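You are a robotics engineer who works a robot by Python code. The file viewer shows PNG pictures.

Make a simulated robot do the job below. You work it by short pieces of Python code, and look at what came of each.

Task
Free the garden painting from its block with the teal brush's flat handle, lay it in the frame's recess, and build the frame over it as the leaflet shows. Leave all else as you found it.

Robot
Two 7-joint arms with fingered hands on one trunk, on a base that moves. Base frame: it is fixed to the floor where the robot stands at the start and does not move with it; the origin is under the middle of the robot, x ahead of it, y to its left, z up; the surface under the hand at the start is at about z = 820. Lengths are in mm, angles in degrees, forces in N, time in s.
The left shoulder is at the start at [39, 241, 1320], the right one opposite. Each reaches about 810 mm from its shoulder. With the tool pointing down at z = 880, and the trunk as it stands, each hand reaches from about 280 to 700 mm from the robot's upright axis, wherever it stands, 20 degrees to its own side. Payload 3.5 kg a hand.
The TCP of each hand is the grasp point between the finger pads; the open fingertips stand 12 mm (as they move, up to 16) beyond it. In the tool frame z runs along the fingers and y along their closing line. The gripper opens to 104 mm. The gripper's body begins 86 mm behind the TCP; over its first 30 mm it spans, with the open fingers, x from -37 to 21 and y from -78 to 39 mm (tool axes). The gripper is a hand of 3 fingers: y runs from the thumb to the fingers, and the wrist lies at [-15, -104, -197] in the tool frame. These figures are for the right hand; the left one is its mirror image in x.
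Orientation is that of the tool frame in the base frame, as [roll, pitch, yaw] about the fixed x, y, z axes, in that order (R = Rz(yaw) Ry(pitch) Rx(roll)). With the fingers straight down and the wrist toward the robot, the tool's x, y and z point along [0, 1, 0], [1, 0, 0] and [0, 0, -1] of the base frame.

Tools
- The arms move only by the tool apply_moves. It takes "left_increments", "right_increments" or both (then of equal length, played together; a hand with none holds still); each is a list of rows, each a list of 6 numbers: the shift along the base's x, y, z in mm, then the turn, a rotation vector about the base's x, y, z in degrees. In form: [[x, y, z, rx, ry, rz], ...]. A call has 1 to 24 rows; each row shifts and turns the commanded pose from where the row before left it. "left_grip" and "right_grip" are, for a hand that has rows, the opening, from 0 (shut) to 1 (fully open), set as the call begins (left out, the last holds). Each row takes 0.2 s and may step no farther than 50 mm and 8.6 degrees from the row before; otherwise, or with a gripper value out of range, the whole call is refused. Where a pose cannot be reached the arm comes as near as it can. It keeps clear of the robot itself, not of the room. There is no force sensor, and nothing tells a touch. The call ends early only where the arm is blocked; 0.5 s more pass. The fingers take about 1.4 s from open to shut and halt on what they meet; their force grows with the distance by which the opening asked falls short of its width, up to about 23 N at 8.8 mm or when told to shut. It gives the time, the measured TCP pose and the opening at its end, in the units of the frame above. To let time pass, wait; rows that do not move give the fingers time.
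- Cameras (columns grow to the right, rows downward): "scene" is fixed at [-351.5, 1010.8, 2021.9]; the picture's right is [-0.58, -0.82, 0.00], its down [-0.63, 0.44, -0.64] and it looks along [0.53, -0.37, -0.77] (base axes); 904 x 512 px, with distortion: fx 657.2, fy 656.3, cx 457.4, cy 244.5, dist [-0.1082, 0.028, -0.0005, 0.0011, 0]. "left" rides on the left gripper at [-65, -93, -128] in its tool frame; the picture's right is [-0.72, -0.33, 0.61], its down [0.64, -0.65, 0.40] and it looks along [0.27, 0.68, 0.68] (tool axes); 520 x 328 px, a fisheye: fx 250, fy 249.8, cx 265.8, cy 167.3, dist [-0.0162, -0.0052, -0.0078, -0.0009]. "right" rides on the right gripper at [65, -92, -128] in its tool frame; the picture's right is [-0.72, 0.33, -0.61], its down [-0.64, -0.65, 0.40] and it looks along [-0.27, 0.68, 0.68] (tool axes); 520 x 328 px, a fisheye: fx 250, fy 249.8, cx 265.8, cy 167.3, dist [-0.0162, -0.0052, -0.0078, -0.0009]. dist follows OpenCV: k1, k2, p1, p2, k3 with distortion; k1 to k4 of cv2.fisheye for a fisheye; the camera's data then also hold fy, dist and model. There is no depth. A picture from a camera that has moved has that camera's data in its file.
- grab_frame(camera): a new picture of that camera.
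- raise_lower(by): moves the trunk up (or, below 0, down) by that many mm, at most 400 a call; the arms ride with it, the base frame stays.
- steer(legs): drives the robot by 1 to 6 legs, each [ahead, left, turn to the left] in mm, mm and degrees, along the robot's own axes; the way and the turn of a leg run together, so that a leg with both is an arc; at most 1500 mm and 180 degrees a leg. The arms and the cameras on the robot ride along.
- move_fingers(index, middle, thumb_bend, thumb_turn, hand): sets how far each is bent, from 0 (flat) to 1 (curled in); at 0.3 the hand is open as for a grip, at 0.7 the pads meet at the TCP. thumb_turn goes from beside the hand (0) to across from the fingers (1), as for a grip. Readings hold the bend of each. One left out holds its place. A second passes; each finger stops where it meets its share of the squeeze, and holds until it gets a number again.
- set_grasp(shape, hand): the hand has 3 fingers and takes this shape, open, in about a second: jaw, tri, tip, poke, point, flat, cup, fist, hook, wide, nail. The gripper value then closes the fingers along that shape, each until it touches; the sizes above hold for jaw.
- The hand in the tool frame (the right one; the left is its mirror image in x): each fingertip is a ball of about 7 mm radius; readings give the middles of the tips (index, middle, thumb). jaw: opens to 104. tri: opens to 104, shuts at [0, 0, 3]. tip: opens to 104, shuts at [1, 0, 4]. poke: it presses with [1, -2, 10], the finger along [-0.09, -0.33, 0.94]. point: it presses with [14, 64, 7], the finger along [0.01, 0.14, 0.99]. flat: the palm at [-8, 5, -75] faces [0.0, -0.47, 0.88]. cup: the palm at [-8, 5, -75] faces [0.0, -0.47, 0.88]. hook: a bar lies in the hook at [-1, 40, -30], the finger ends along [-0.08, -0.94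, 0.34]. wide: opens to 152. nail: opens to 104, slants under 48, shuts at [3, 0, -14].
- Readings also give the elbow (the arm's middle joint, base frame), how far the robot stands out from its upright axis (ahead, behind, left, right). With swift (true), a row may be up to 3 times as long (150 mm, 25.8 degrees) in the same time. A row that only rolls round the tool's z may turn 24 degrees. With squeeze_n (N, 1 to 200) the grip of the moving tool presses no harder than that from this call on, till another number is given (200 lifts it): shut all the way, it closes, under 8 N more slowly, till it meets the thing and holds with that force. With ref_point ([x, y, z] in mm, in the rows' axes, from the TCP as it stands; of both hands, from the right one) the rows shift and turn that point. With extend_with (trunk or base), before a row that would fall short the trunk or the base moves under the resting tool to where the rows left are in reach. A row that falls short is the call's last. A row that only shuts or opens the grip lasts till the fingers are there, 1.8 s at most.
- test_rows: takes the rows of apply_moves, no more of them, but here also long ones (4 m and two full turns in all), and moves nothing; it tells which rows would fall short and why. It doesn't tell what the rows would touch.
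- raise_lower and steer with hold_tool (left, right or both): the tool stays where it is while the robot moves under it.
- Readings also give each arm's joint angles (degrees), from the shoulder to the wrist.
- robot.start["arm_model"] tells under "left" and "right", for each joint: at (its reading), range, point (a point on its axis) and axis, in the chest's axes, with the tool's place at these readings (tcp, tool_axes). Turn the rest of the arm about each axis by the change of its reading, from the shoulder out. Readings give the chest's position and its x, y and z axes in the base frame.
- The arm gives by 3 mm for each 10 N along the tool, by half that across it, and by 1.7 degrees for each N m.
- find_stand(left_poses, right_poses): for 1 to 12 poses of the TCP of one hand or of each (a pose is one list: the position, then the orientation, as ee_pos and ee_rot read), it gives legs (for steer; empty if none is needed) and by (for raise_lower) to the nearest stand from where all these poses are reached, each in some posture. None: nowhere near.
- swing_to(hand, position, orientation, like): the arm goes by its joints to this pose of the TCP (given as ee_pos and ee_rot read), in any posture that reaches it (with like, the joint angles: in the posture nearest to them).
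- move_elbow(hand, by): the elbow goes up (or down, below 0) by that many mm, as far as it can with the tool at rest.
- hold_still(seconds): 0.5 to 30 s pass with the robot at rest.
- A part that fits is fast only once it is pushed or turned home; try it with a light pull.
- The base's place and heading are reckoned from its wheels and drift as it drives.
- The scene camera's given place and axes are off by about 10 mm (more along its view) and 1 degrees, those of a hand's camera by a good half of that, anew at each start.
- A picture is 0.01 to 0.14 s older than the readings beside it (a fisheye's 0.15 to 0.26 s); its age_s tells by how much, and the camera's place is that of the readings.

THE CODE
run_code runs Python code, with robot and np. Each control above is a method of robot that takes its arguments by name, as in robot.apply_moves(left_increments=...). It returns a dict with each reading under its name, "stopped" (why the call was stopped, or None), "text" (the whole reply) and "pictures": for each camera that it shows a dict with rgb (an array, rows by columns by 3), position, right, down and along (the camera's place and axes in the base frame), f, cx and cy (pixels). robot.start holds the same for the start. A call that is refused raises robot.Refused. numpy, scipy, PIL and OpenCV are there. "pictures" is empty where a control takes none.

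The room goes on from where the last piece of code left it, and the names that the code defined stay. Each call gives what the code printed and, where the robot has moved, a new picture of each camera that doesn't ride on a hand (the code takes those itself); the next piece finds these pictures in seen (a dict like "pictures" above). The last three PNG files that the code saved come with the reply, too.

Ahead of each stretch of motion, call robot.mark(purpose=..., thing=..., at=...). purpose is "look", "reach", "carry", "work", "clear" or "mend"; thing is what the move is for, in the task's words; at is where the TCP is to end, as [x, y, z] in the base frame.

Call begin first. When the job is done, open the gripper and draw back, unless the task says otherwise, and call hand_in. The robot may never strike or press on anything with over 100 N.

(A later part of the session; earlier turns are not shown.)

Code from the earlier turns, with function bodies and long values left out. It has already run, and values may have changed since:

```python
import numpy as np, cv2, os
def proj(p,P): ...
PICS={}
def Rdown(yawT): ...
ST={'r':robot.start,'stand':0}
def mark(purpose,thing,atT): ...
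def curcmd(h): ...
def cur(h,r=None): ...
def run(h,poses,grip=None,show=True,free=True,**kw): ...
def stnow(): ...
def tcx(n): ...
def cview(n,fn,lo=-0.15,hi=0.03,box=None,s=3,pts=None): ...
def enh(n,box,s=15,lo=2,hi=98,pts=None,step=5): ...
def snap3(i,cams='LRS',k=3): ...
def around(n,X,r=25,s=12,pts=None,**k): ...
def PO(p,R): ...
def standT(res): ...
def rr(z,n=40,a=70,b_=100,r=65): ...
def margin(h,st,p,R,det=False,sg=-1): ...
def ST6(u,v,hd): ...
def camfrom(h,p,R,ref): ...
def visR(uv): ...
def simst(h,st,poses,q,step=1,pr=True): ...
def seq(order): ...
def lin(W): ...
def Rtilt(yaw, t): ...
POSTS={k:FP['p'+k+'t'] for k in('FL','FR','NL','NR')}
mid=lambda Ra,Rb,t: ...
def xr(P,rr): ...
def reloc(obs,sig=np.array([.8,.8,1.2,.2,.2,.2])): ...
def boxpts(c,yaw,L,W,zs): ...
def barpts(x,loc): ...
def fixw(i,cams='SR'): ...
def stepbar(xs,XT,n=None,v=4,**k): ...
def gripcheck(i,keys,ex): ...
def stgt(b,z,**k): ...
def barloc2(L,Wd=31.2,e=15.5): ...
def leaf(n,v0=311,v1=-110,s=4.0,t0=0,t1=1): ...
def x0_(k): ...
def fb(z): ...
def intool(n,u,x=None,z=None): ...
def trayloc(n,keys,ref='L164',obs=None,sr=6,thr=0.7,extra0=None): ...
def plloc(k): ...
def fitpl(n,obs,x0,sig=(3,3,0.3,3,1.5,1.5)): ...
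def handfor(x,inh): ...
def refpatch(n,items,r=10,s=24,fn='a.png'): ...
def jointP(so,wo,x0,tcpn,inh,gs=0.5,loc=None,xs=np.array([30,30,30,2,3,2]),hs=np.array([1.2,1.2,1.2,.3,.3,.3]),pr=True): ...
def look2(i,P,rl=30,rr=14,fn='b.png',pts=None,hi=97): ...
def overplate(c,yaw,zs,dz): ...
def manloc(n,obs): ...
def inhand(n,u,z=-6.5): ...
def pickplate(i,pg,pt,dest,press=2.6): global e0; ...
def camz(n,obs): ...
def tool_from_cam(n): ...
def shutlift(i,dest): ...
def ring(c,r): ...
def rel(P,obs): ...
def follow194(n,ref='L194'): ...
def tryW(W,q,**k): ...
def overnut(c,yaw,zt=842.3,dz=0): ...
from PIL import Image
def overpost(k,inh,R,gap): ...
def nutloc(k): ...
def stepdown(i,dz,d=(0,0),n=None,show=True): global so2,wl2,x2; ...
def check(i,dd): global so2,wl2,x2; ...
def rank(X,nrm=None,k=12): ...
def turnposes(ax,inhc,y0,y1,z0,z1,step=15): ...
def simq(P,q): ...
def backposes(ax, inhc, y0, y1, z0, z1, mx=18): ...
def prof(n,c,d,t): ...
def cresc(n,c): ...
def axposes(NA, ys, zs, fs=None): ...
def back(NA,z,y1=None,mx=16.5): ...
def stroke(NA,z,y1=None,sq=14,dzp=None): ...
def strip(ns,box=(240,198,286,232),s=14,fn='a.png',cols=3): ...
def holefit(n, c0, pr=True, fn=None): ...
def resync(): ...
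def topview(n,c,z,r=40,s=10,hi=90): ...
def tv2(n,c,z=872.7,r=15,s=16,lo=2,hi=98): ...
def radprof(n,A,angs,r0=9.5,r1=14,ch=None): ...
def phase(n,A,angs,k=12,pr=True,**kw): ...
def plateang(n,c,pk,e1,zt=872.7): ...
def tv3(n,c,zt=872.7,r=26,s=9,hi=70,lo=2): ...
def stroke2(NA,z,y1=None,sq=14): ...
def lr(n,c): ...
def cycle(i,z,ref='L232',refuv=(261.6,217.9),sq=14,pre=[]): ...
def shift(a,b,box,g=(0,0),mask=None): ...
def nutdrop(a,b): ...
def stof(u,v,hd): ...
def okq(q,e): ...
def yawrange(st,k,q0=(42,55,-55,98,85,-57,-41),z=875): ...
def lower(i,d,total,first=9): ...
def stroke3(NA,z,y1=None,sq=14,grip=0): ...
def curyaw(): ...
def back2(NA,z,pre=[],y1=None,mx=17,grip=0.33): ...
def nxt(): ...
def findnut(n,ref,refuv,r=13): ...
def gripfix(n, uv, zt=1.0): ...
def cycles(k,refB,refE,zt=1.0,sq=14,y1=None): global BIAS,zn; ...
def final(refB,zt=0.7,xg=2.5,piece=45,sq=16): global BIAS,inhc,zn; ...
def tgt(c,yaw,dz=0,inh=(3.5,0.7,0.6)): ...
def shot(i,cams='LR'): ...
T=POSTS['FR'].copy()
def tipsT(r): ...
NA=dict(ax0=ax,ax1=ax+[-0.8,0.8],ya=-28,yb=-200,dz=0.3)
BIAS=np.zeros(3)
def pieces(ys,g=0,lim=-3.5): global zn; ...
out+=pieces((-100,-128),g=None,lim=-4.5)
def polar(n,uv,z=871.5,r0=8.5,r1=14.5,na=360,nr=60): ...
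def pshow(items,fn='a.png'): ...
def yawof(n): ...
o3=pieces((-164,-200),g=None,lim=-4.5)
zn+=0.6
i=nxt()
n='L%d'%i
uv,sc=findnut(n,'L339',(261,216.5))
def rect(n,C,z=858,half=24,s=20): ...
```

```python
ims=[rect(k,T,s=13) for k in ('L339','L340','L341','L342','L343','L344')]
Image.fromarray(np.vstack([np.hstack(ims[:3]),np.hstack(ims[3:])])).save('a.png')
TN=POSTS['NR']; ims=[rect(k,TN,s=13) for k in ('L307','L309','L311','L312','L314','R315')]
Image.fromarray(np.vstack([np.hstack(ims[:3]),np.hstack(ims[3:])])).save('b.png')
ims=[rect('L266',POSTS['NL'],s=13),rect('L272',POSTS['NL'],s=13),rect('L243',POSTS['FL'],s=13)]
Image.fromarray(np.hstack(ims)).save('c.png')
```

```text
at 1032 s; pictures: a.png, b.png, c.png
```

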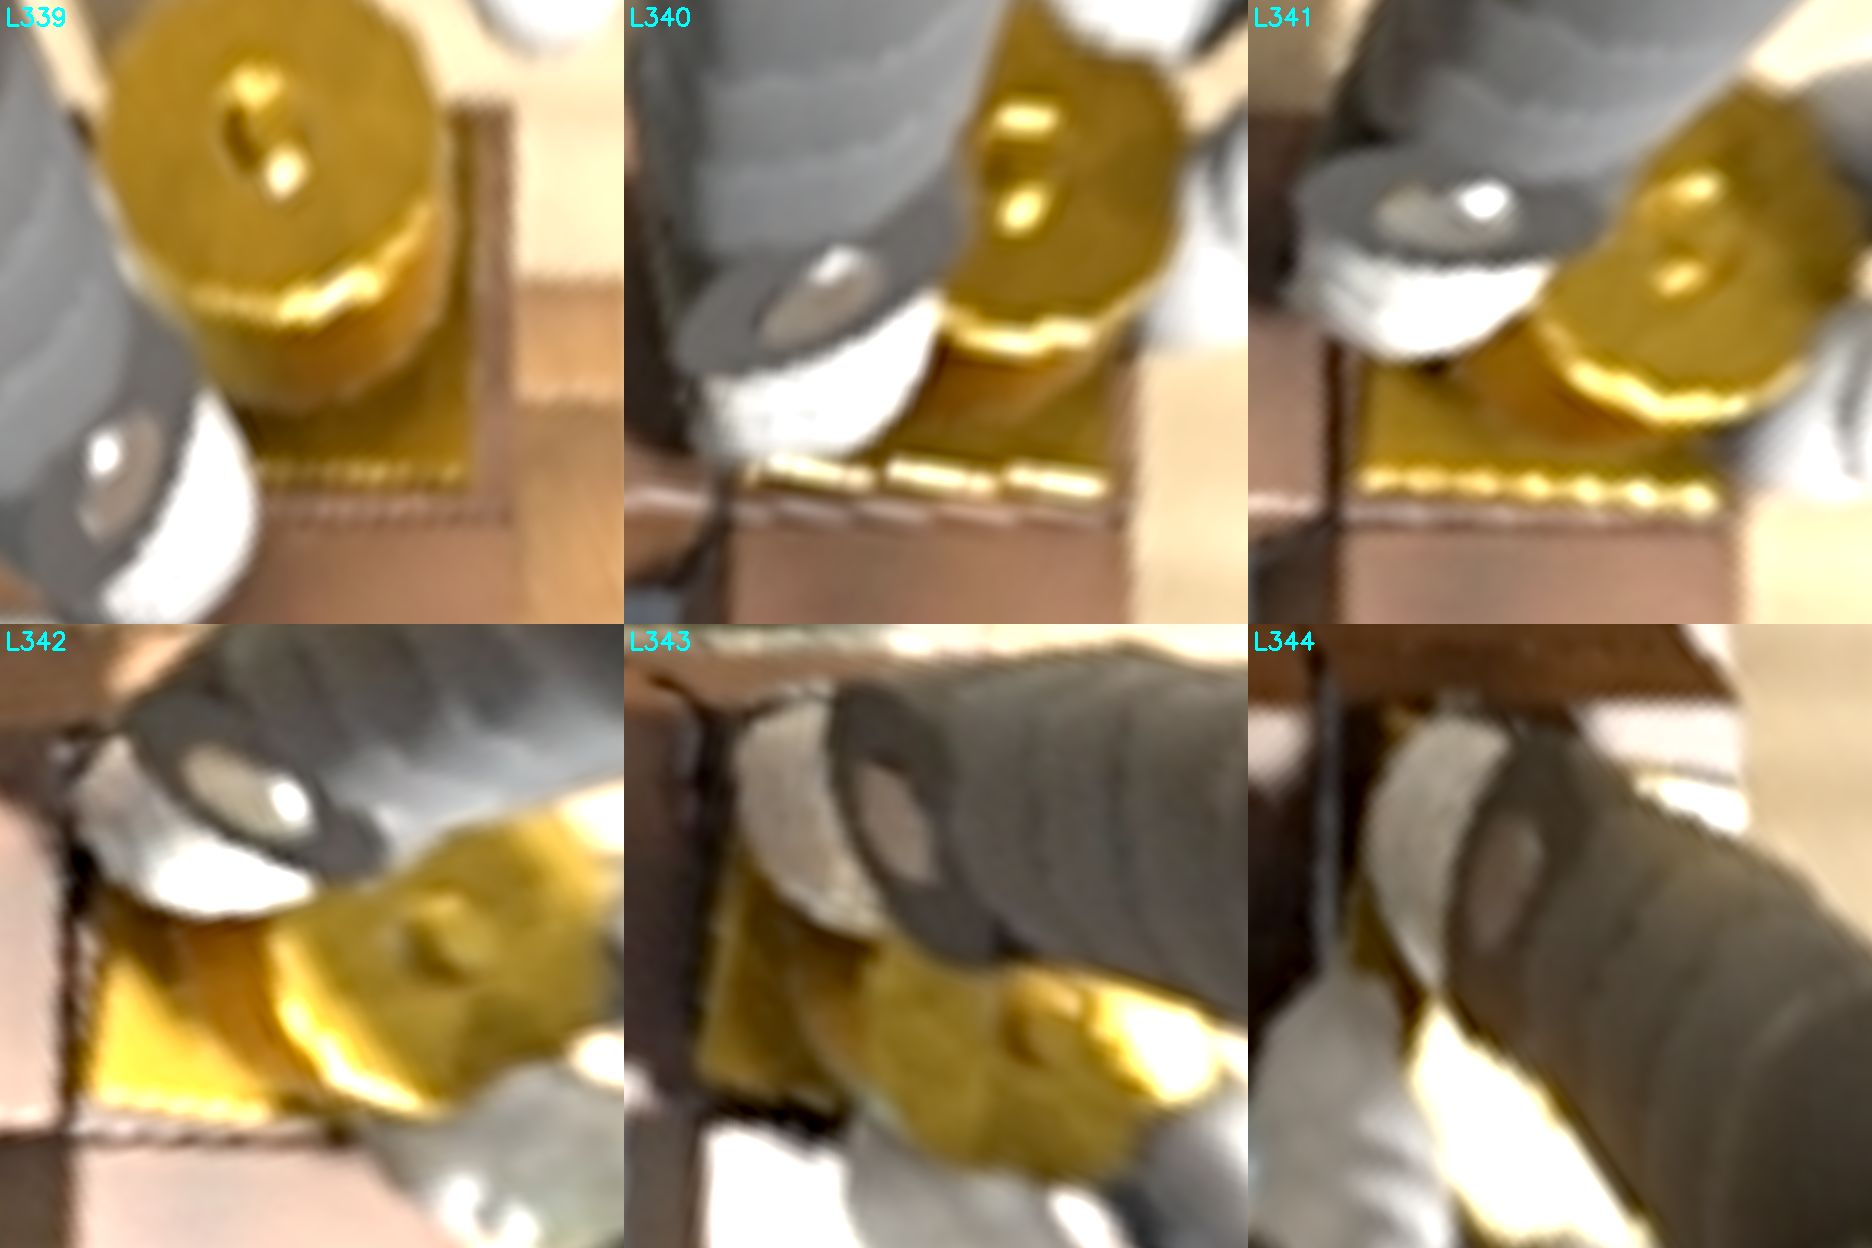

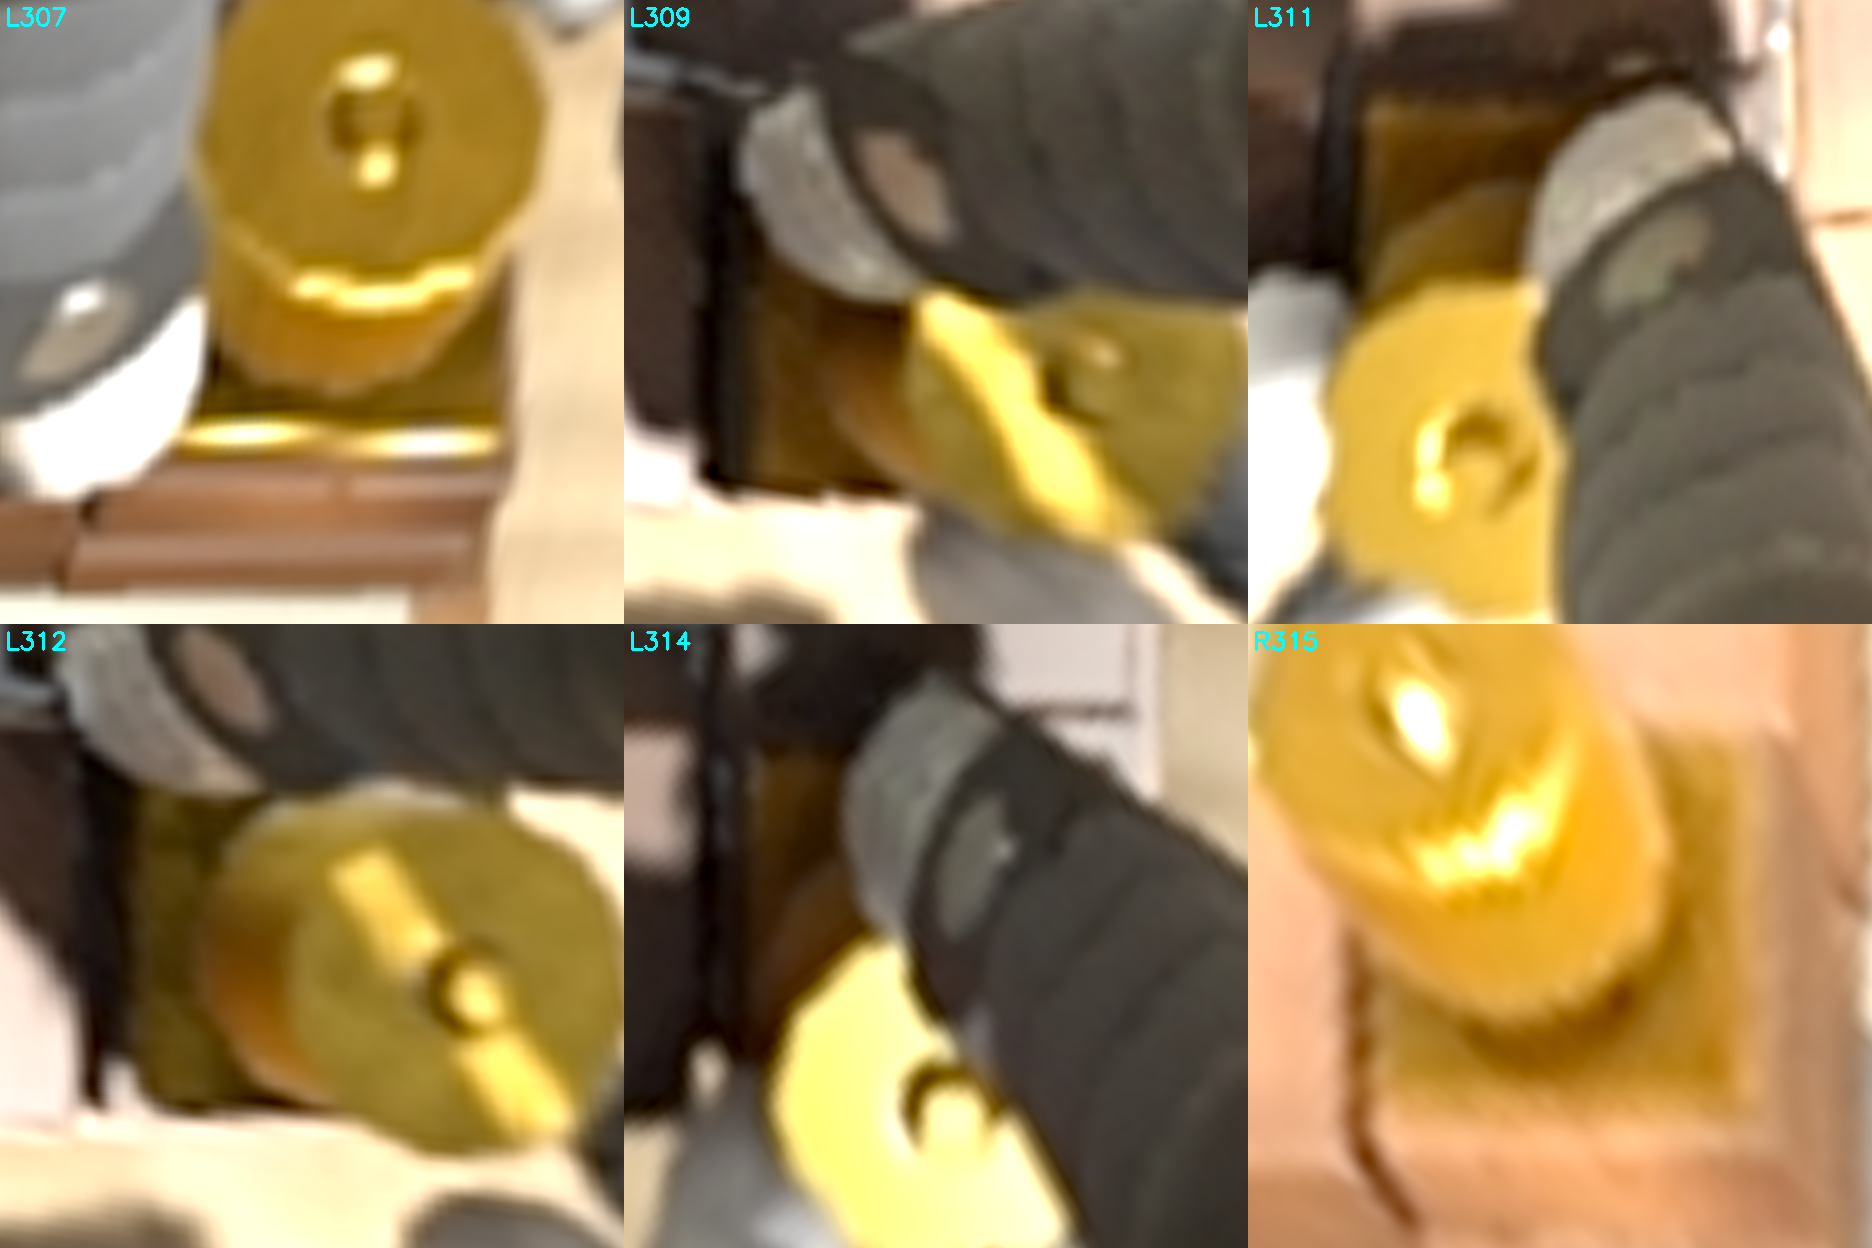

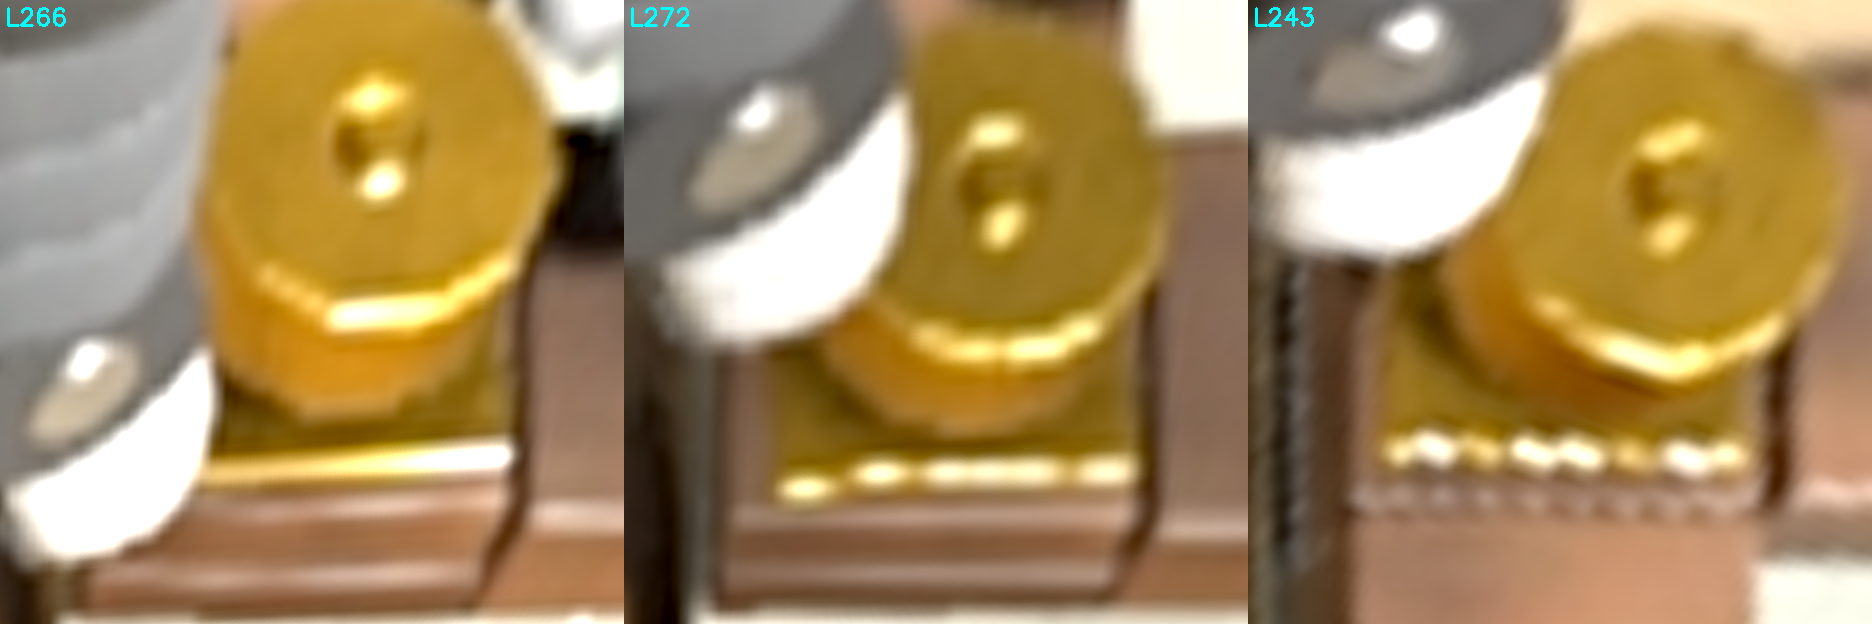

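```python
inhc=np.array([2.5,0.2,0]); print(NA,zn,BIAS)
ys=np.array([-46,-58,-74,-91,-108,-125,-142,-158,-170,-177,-180.]); P=axposes(NA,ys,[zn+1.0]*len(ys))
pe=P[-1][0].copy(); pe[2]=869.0; P+=[(P[-1][0]*0.5+pe*0.5,Rdown(-180)),(pe,Rdown(-180))]
qe,m=simst('left',stnow(),P,ST['r']['left_joint angles'],pr=False); print(m)
mark('mend','corner plate',pe)
run('left',P,free=False)
i=nxt(); shot(i); n='L%d'%i; rn='R%d'%i
Pt=tipsT(ST['r']); print((Pt-[*T[:2],856.2]).round(1))
look2(i,T+[0,0,-6],42,20,pts=np.vstack([Pt,[T,T+[0,0,-1.3]]]))
```

```text
{'ax0': array([532.93168105, 101.71495331]), 'ax1': array([532.13168105, 102.51495331]), 'ya': -28, 'yb': -200, 'dz': 0.3} 872.3070350789704 [0. 0. 0.]
[ 30.  43.  54. 247. -32.  -0.]
left t 1034.6 [532.2 103.8 869.4] z [-0.006 -0.003 -1.   ] y [-1.     0.     0.006] w 33.3 elb [ 579.  352. 1125.] q [68, 32, -71, 53, 106, -86, -102]
   err [-0.3 -1.1  0.4] [-0.15  0.33 -0.02]
dev [ 0.01 -1.05  0.31] [[-6.1, 24.3, 4.0], [11.2, 24.8, 4.0], [0.0, -24.7, 2.8]] 33.8
[[-23.1   9.8   9.2]
 [-23.6  -7.5   9.3]
 [ 25.9   3.8  10.2]]
at 1035 s; pictures: scene, b.png
```

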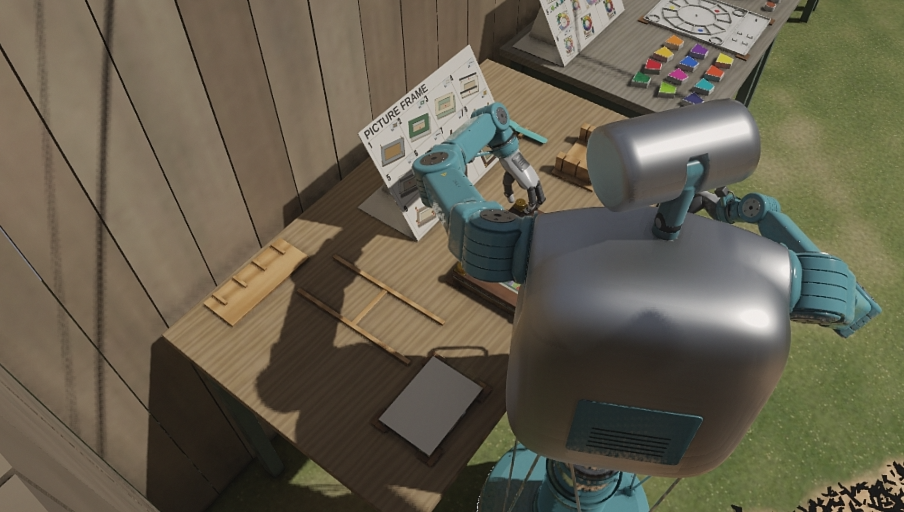

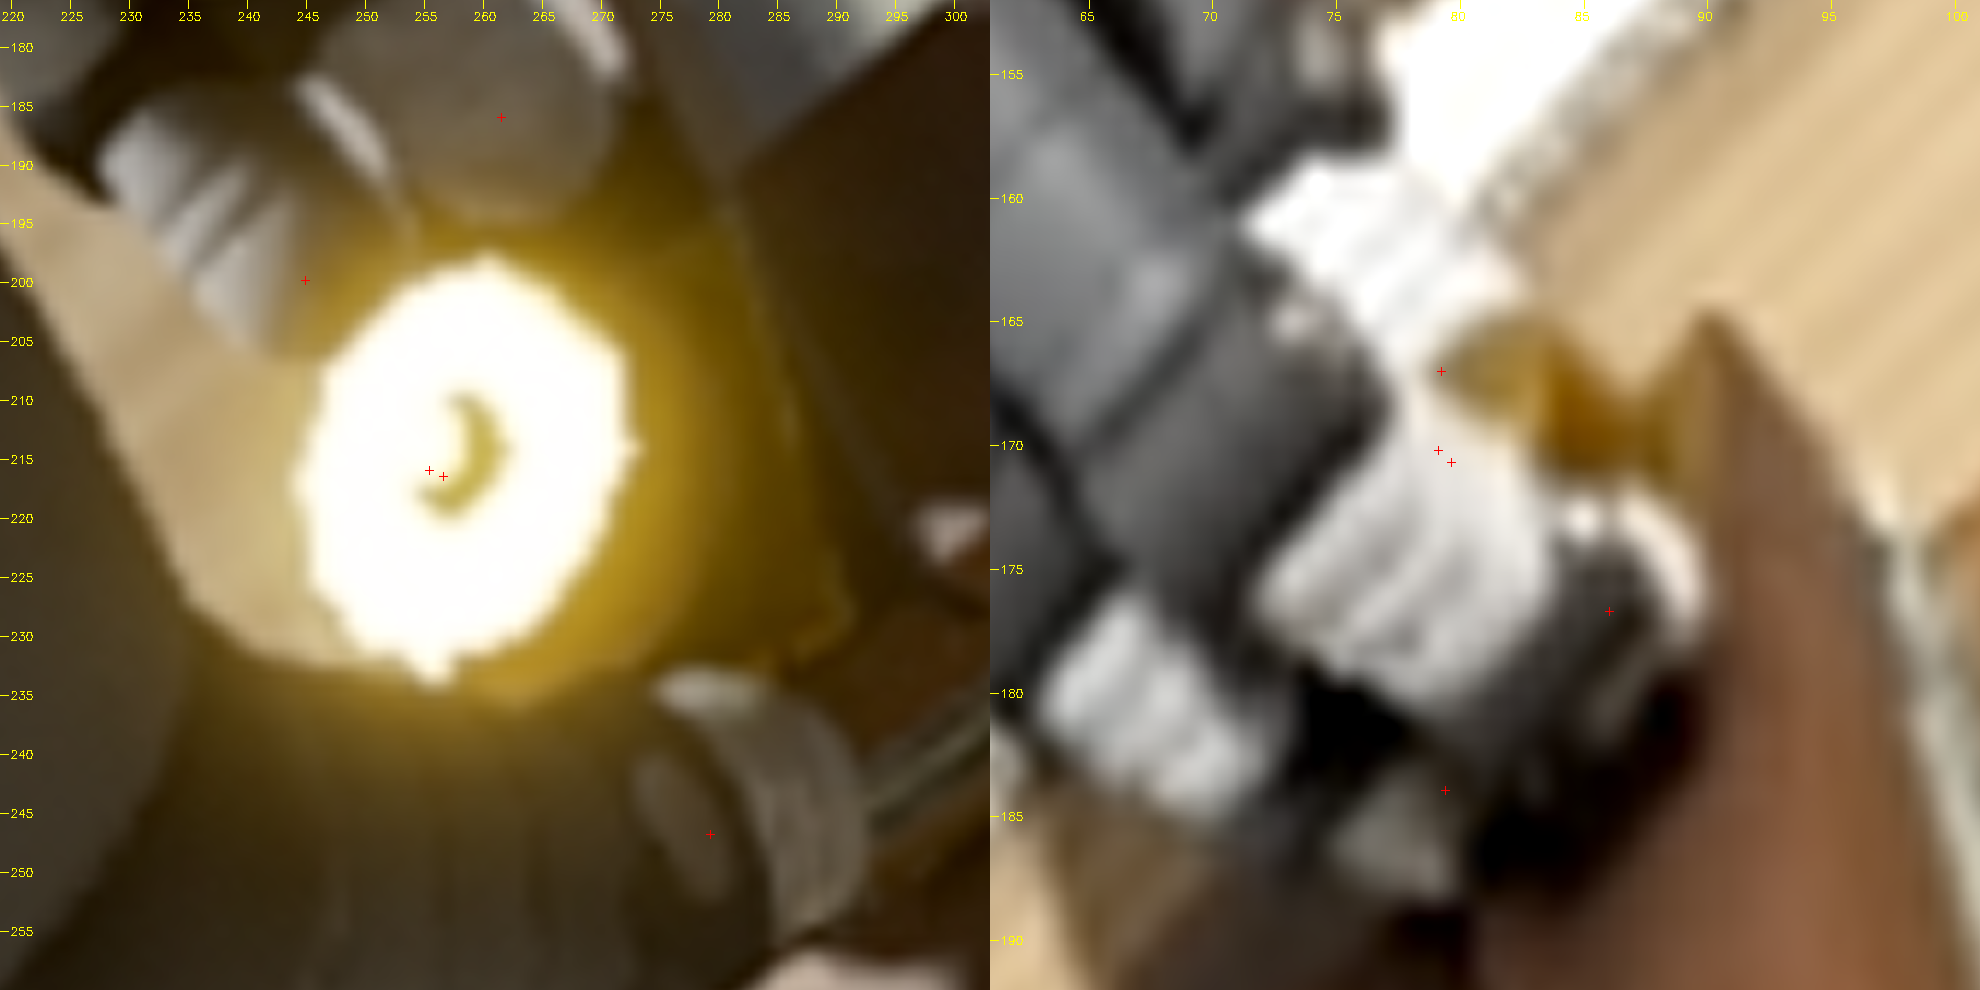

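```python
print([inhand(n,(257.8,215.0),z).round(1) for z in (-3,-2.3,-1.5)])
pc,Rc=curcmd('left'); mark('mend','corner plate',pc-[0,0,2.3])
run('left',[(pc+[0,0,-1.4],Rc),(pc+[0,0,-2.3],Rc)],free=False)
run('left',[(pc+[0,0,-2.3],Rc)]*4,grip=0.19,free=False,squeeze_n=16)
i=nxt(); shot(i); n='L%d'%i; rn='R%d'%i
Pt=tipsT(ST['r']); print((Pt-[*T[:2],856.2]).round(1))
Image.fromarray(np.hstack([rect('L346',T),rect(n,T)])).save('a.png')
look2(i,T+[0,0,-6],42,20,pts=np.vstack([Pt,[T,T+[0,0,-1.3]]]))
```

```text
[array([ 2.1,  0.9, -3. ]), array([ 2.5,  1.4, -2.3]), array([ 2.9,  2. , -1.5])]
left t 1035.7 [532.3 104.  869.1] z [-0.007 -0.004 -1.   ] y [-1.     0.001  0.007] w 33.9 elb [ 581.  355. 1128.] q [68, 32, -71, 52, 106, -86, -102]
   err [-0.2 -0.9  2.4] [-0.23  0.38 -0.08]
left t 1037.4 [533.3 104.7 869.2] z [-0.003 -0.003 -1.   ] y [-1.    -0.001  0.003] w 18.4 elb [ 576.  356. 1125.] q [68, 32, -71, 53, 106, -86, -102]
   err [ 0.9 -0.2  2.5] [-0.19  0.16  0.05]
dev [ 0.67 -0.58  2.75] [[-6.1, 16.4, 4.2], [10.8, 16.1, 3.4], [-0.9, -18.1, 3.4]] 20.7
[[-14.6  10.3   9.1]
 [-14.3  -6.6  10. ]
 [ 19.9   5.1   9.8]]
at 1038 s; pictures: scene, a.png, b.png
```

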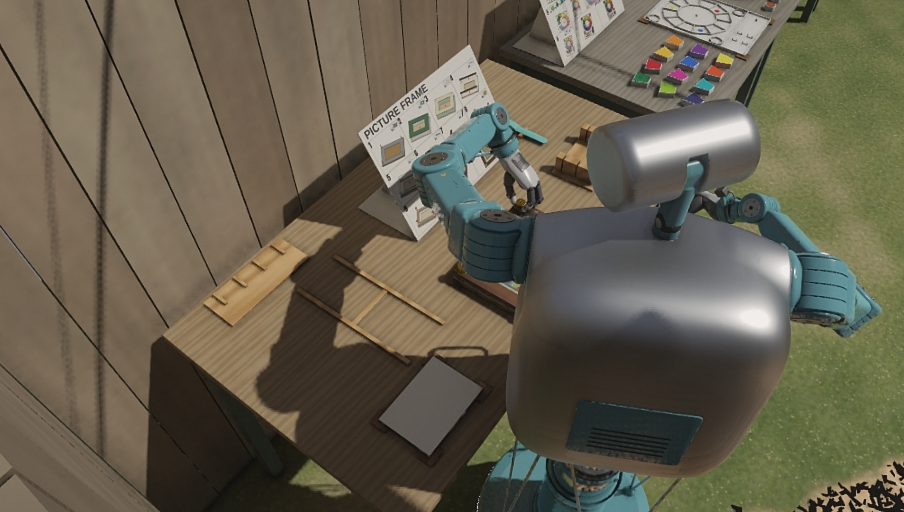

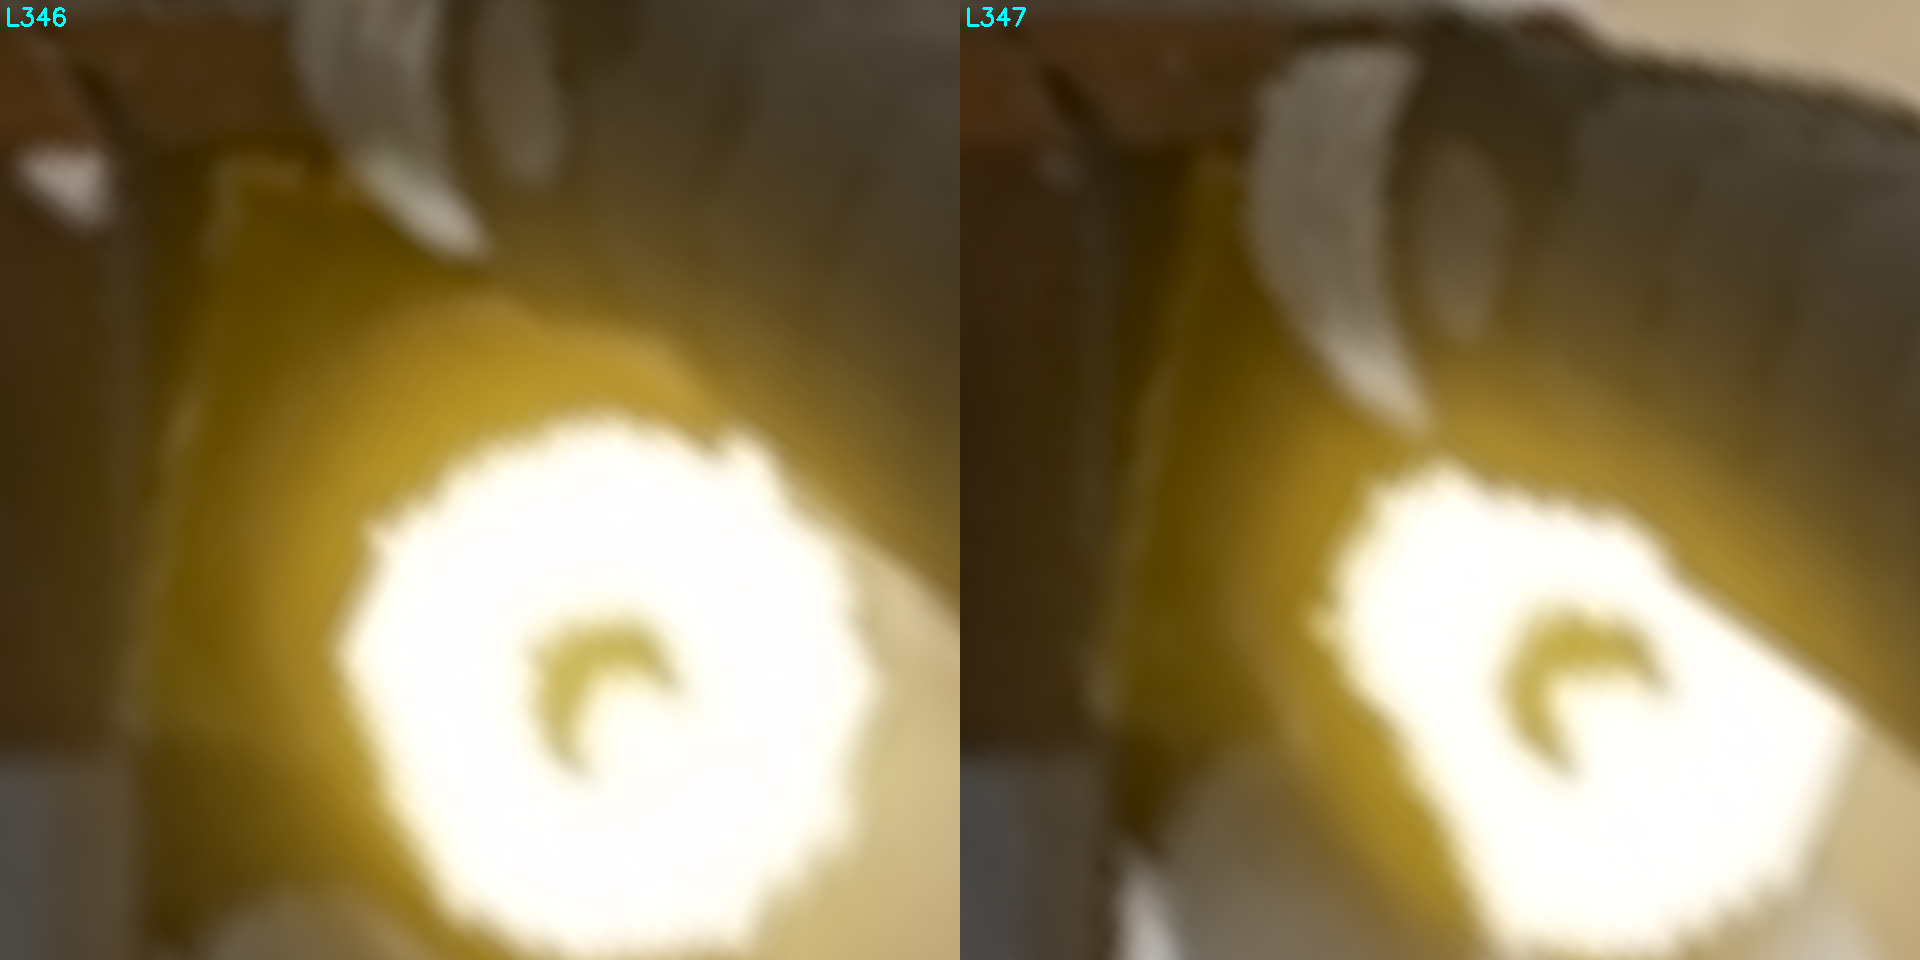

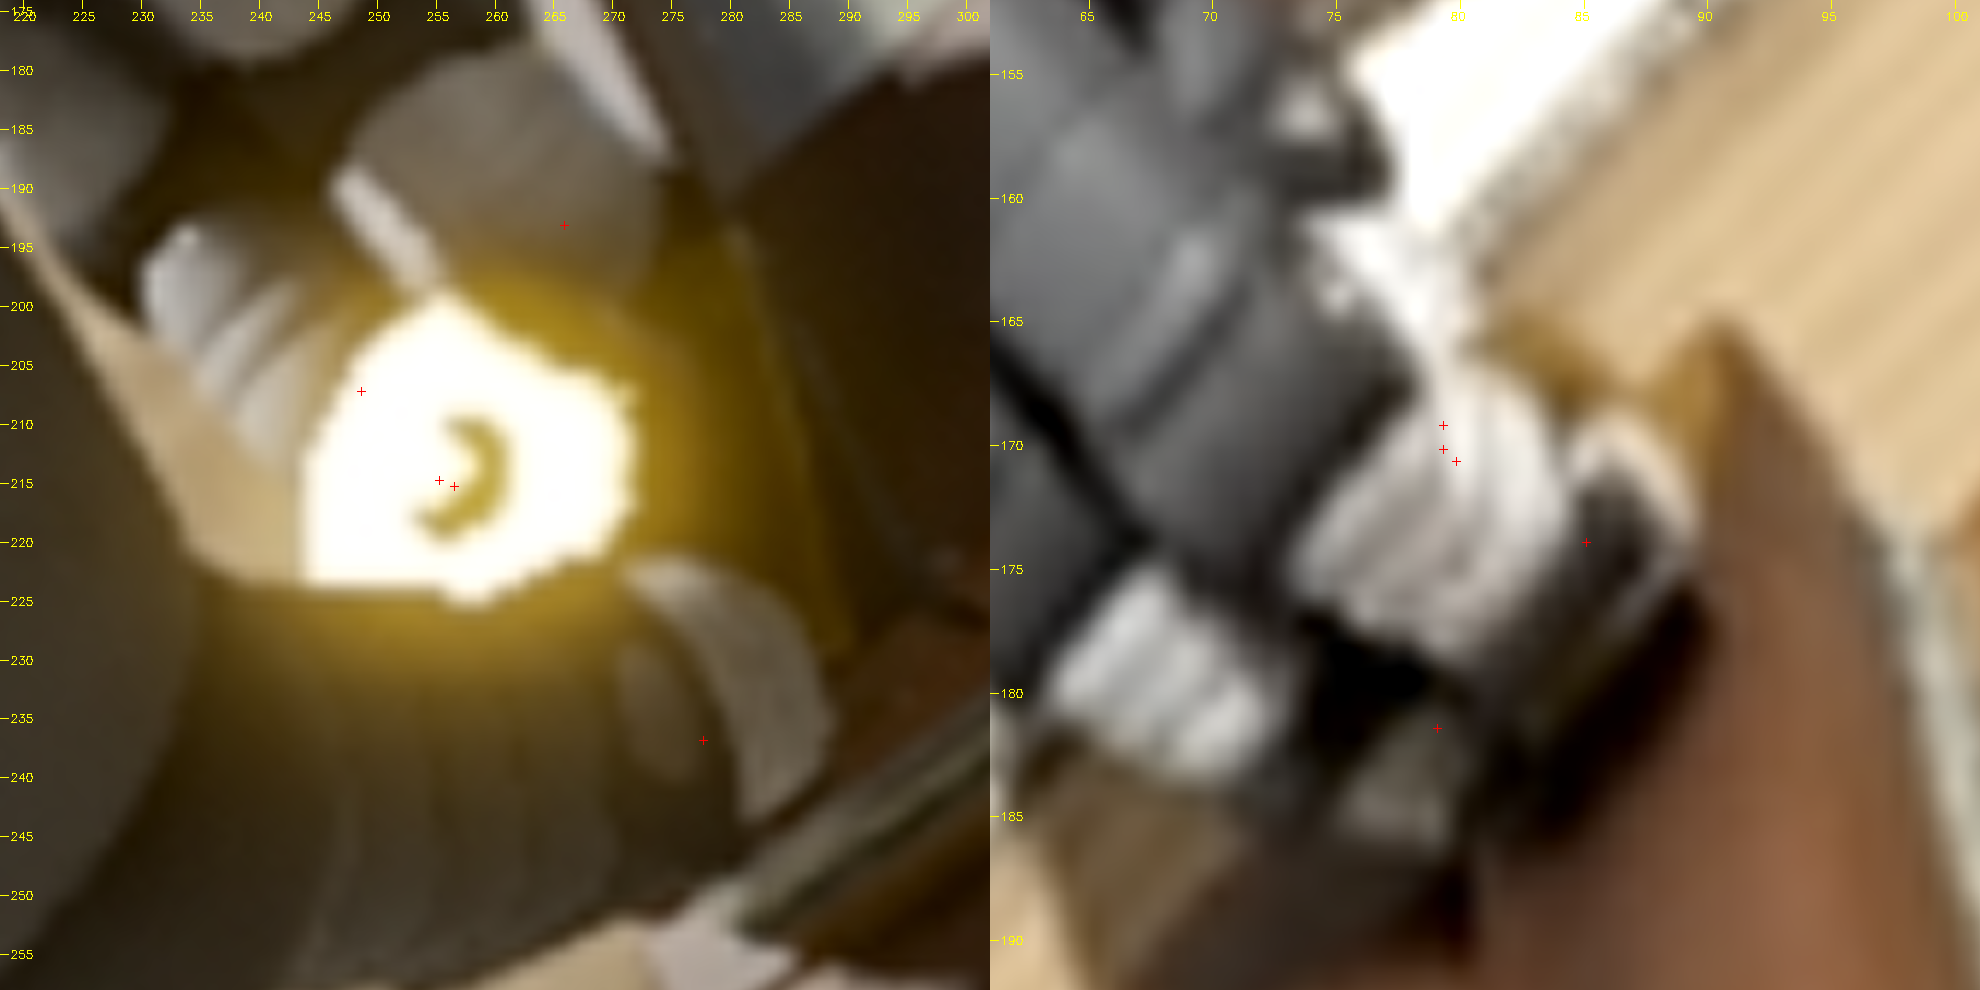

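```python
pc,Rc=curcmd('left'); inhc=np.array([2.5,0.2,0])
h=inhand(n,(257.0,214.6),-3.0); ax=(cur('left')[0]+Rc@h)[:2]; print(h,ax)
NA['ax1']=np.array([532.0,101.6]); NA['ax0']=np.array([532.9,101.2]); NA['dz']=0.0; zn=872.6
pe,Re=axposes(NA,[-180],[zn])[0]; print(pe,pc)
mark('mend','nut',pe)
run('left',[(pc+[0,0,2.2],Rc),(pc+[0,0,2.4],Rc),(pc+[0,0,2.6],Rc),(pc*0.4+pe*0.6+[0,0,1],Re),(pe,Re)],grip=0.31,free=False)
i=nxt(); shot(i,'L'); n='L%d'%i
strip([n],box=(236,196,296,240),s=14,fn='a.png',cols=1)
```

```text
[ 3.18966556  1.28754764 -3.        ] [531.81209236 101.15044943]
[532.30465116 104.05348837 872.6       ] [532.42470431 104.92193005 866.7       ]
left t 1039.6 [532.4 103.4 871.8] z [-0.003 -0.002 -1.   ] y [-1.    -0.001  0.003] w 32.8 elb [ 578.  355. 1129.] q [69, 32, -70, 53, 106, -86, -102]
   err [ 0.  -0.7 -0.8] [-0.12  0.15  0.05]
dev [ 0.09 -0.67 -0.84] [[-6.2, 22.9, 4.6], [10.9, 24.2, 3.5], [0.2, -24.3, 2.4]] 32.8
at 1040 s; pictures: scene, a.png
```

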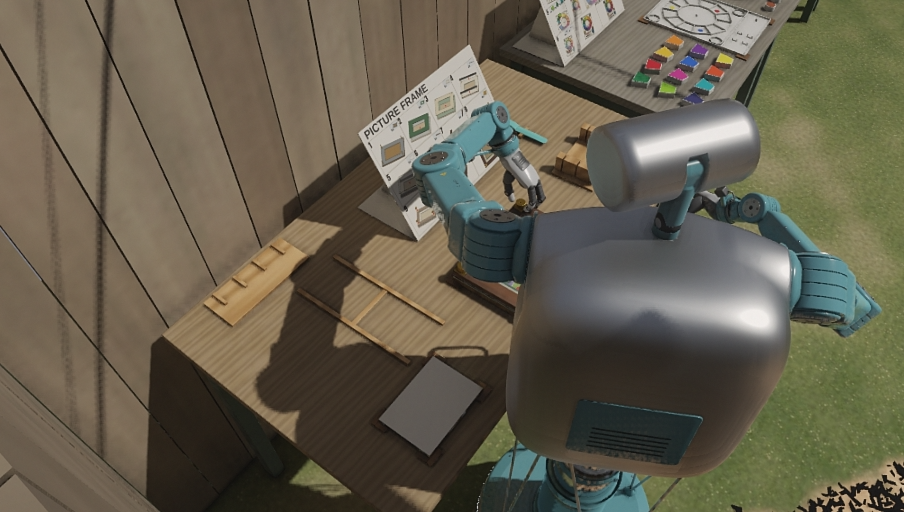

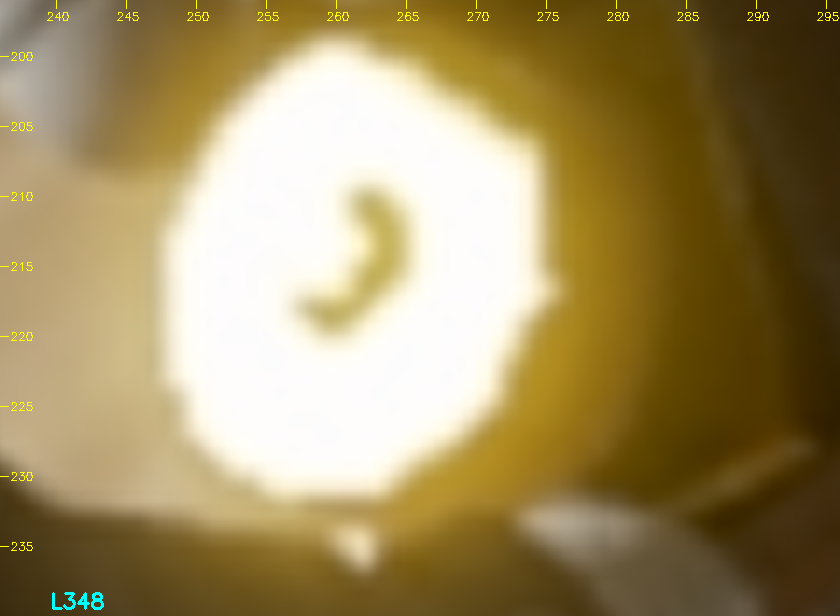

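```python
print(inhand(n,(261,214.5),0.8)); NA['ax1']=NA['ax1']+[-0.9,0]; NA['ax0']=NA['ax0']+[-0.4,0]; zn=872.5
ys=np.linspace(-180,-105,11); P=axposes(NA,ys,zn+np.linspace(0,0.3,11))
mark('mend','nut',P[-1][0]); run('left',P,grip=0,free=False,squeeze_n=20); zn+=0.3
i=nxt(); shot(i); n='L%d'%i
Image.fromarray(np.hstack([rect('L345',T),rect(n,T)])).save('a.png')
strip([n],box=(236,196,296,240),s=14,fn='b.png',cols=1)
```

```text
[1.99751769 2.3223152  0.8       ]
left t 1043.6 [524.3 100.1 871.8] z [-0.006 -0.005 -1.   ] y [-0.266 -0.964  0.007] w 11.5 elb [ 626.  464. 1134.] q [61, 54, -75, 98, 66, -42, 4]
   err [-5.2 -2.1 -1. ] [-0.31  0.32 -0.42]
dev [-5.87 -2.29 -0.16] [[-6.4, 7.7, 2.7], [12.4, 12.2, 4.1], [-9.2, -1.2, -0.3]] 7.6
at 1044 s; pictures: scene, a.png, b.png
```

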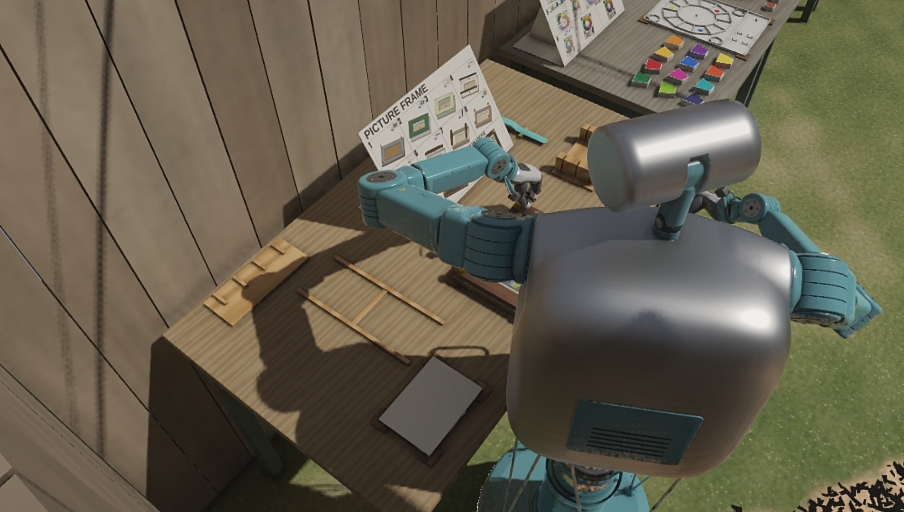

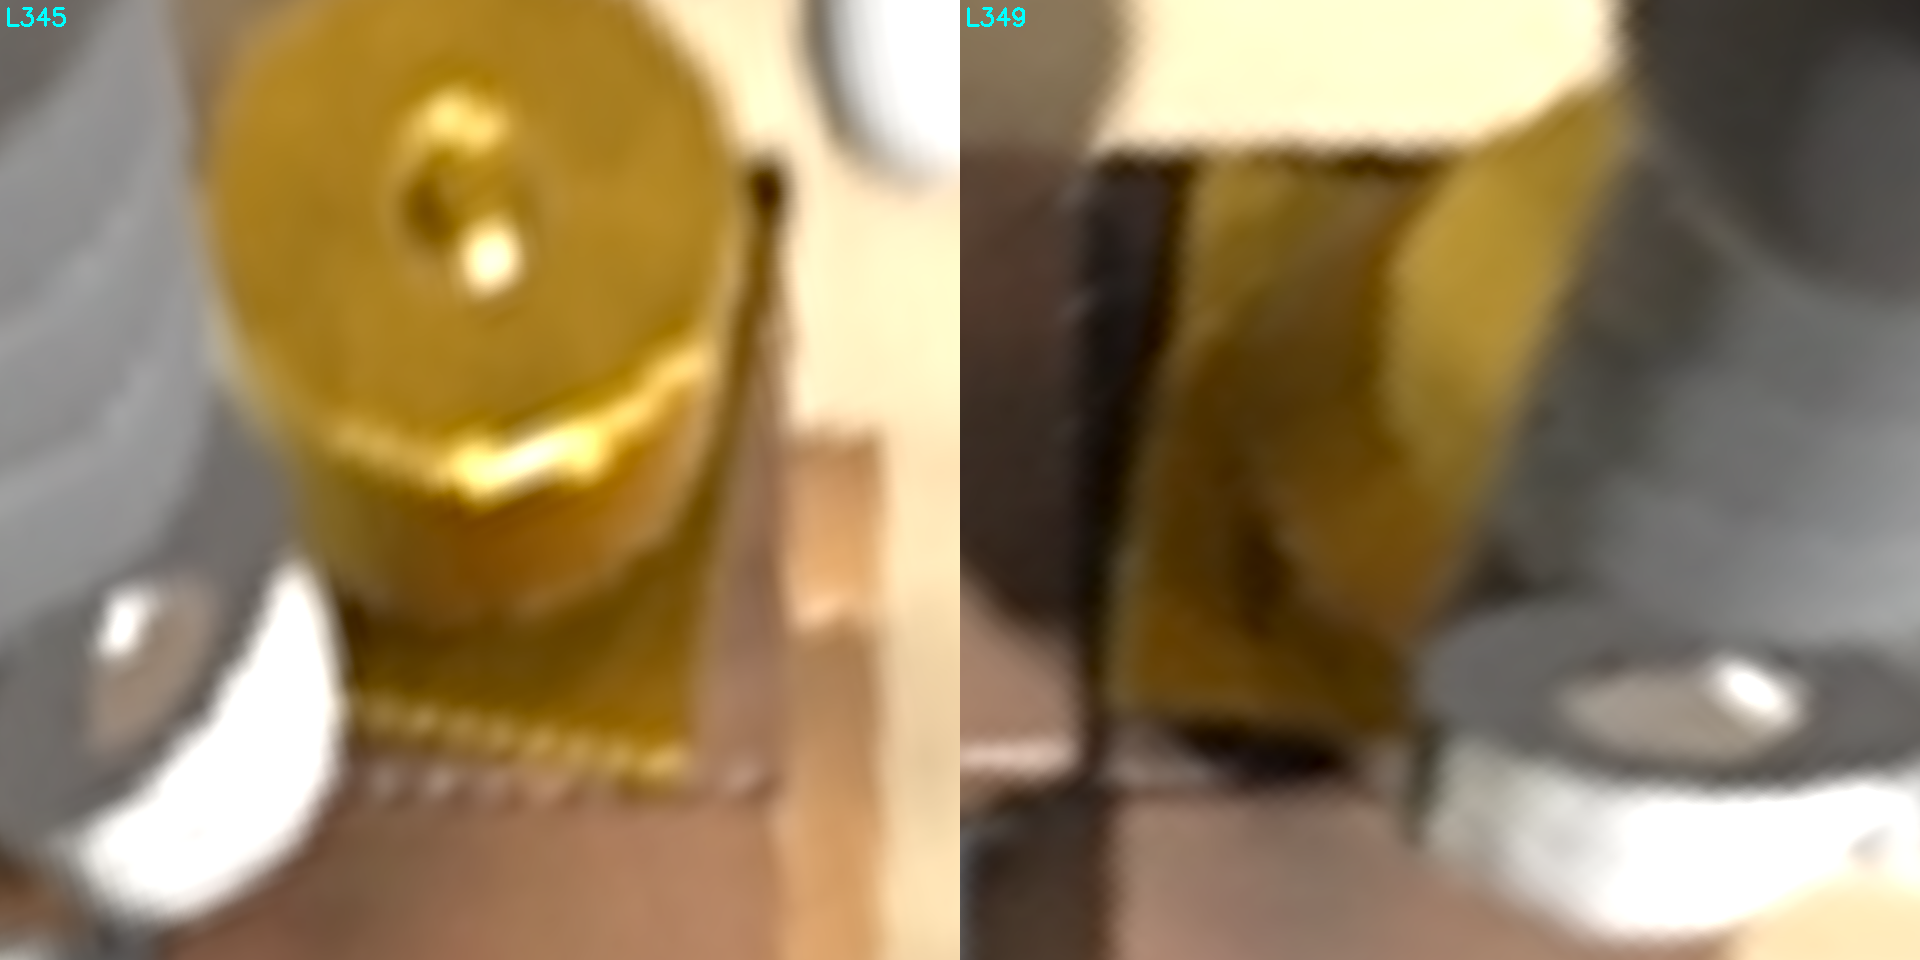

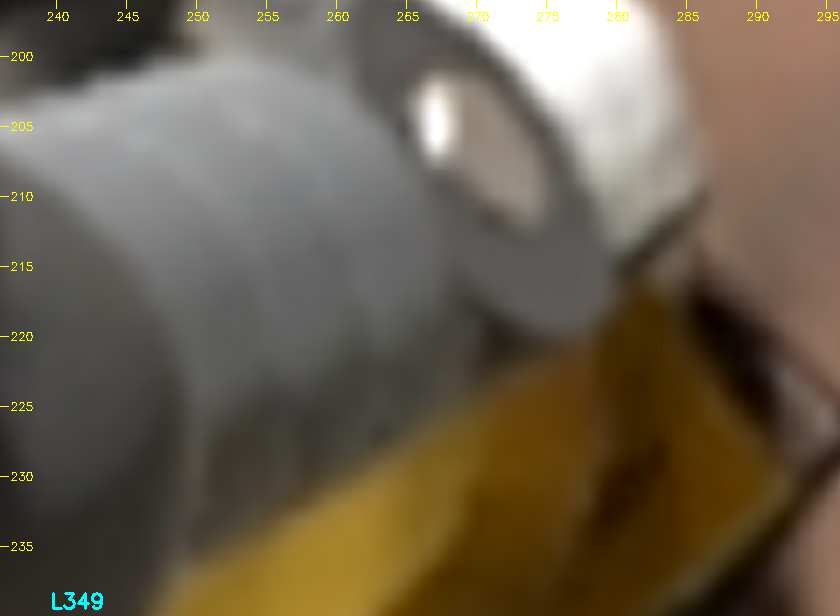

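```python
pc,Rc=curcmd('left'); mark('mend','nut',pc)
run('left',[(pc+[-2,-1,0.5],Rc),(pc+[-2,-1,0.5],Rc),(pc+[-1,-0.5,0.5],Rc),(pc+[0,0,0.5],Rc),(pc+[0,0,0.3],Rc)],grip=0.34,free=False,squeeze_n=14)
i=nxt(); shot(i); n='L%d'%i
uv,sc=findnut(n,'L345',(261,215.75)); print(uv,sc,[inhand(n,uv,z).round(1) for z in (0,1,2)],cur('left')[0])
Image.fromarray(np.hstack([rect('L345',T),rect(n,T)])).save('a.png')
strip([n],box=(236,196,296,240),s=14,fn='c.png',cols=1)
pshow([('L341',(261.7,216.3)),('L345',(261,215.75)),(n,uv)],fn='b.png')
```

```text
left t 1045.3 [530.5 100.2 870.8] z [ 0.004  0.    -1.   ] y [-0.259 -0.966 -0.001] w 38.5 elb [ 627.  466. 1136.] q [61, 54, -75, 98, 66, -42, 4]
   err [ 1.  -2.  -2.3] [ 0.   -0.21 -0.03]
dev [ 0.92 -2.03 -2.37] [[-6.4, 24.7, 3.9], [10.9, 24.6, 4.0], [0.9, -25.4, 2.1]] 38.5
(261.25, 216.5) 0.5765236616134644 [array([2.6, 0.4, 0. ]), array([3.2, 1.1, 1. ]), array([3.7, 1.9, 2. ])] [530.43133985 100.18826064 870.73457724]
at 1046 s; pictures: scene, a.png, c.png, b.png
```

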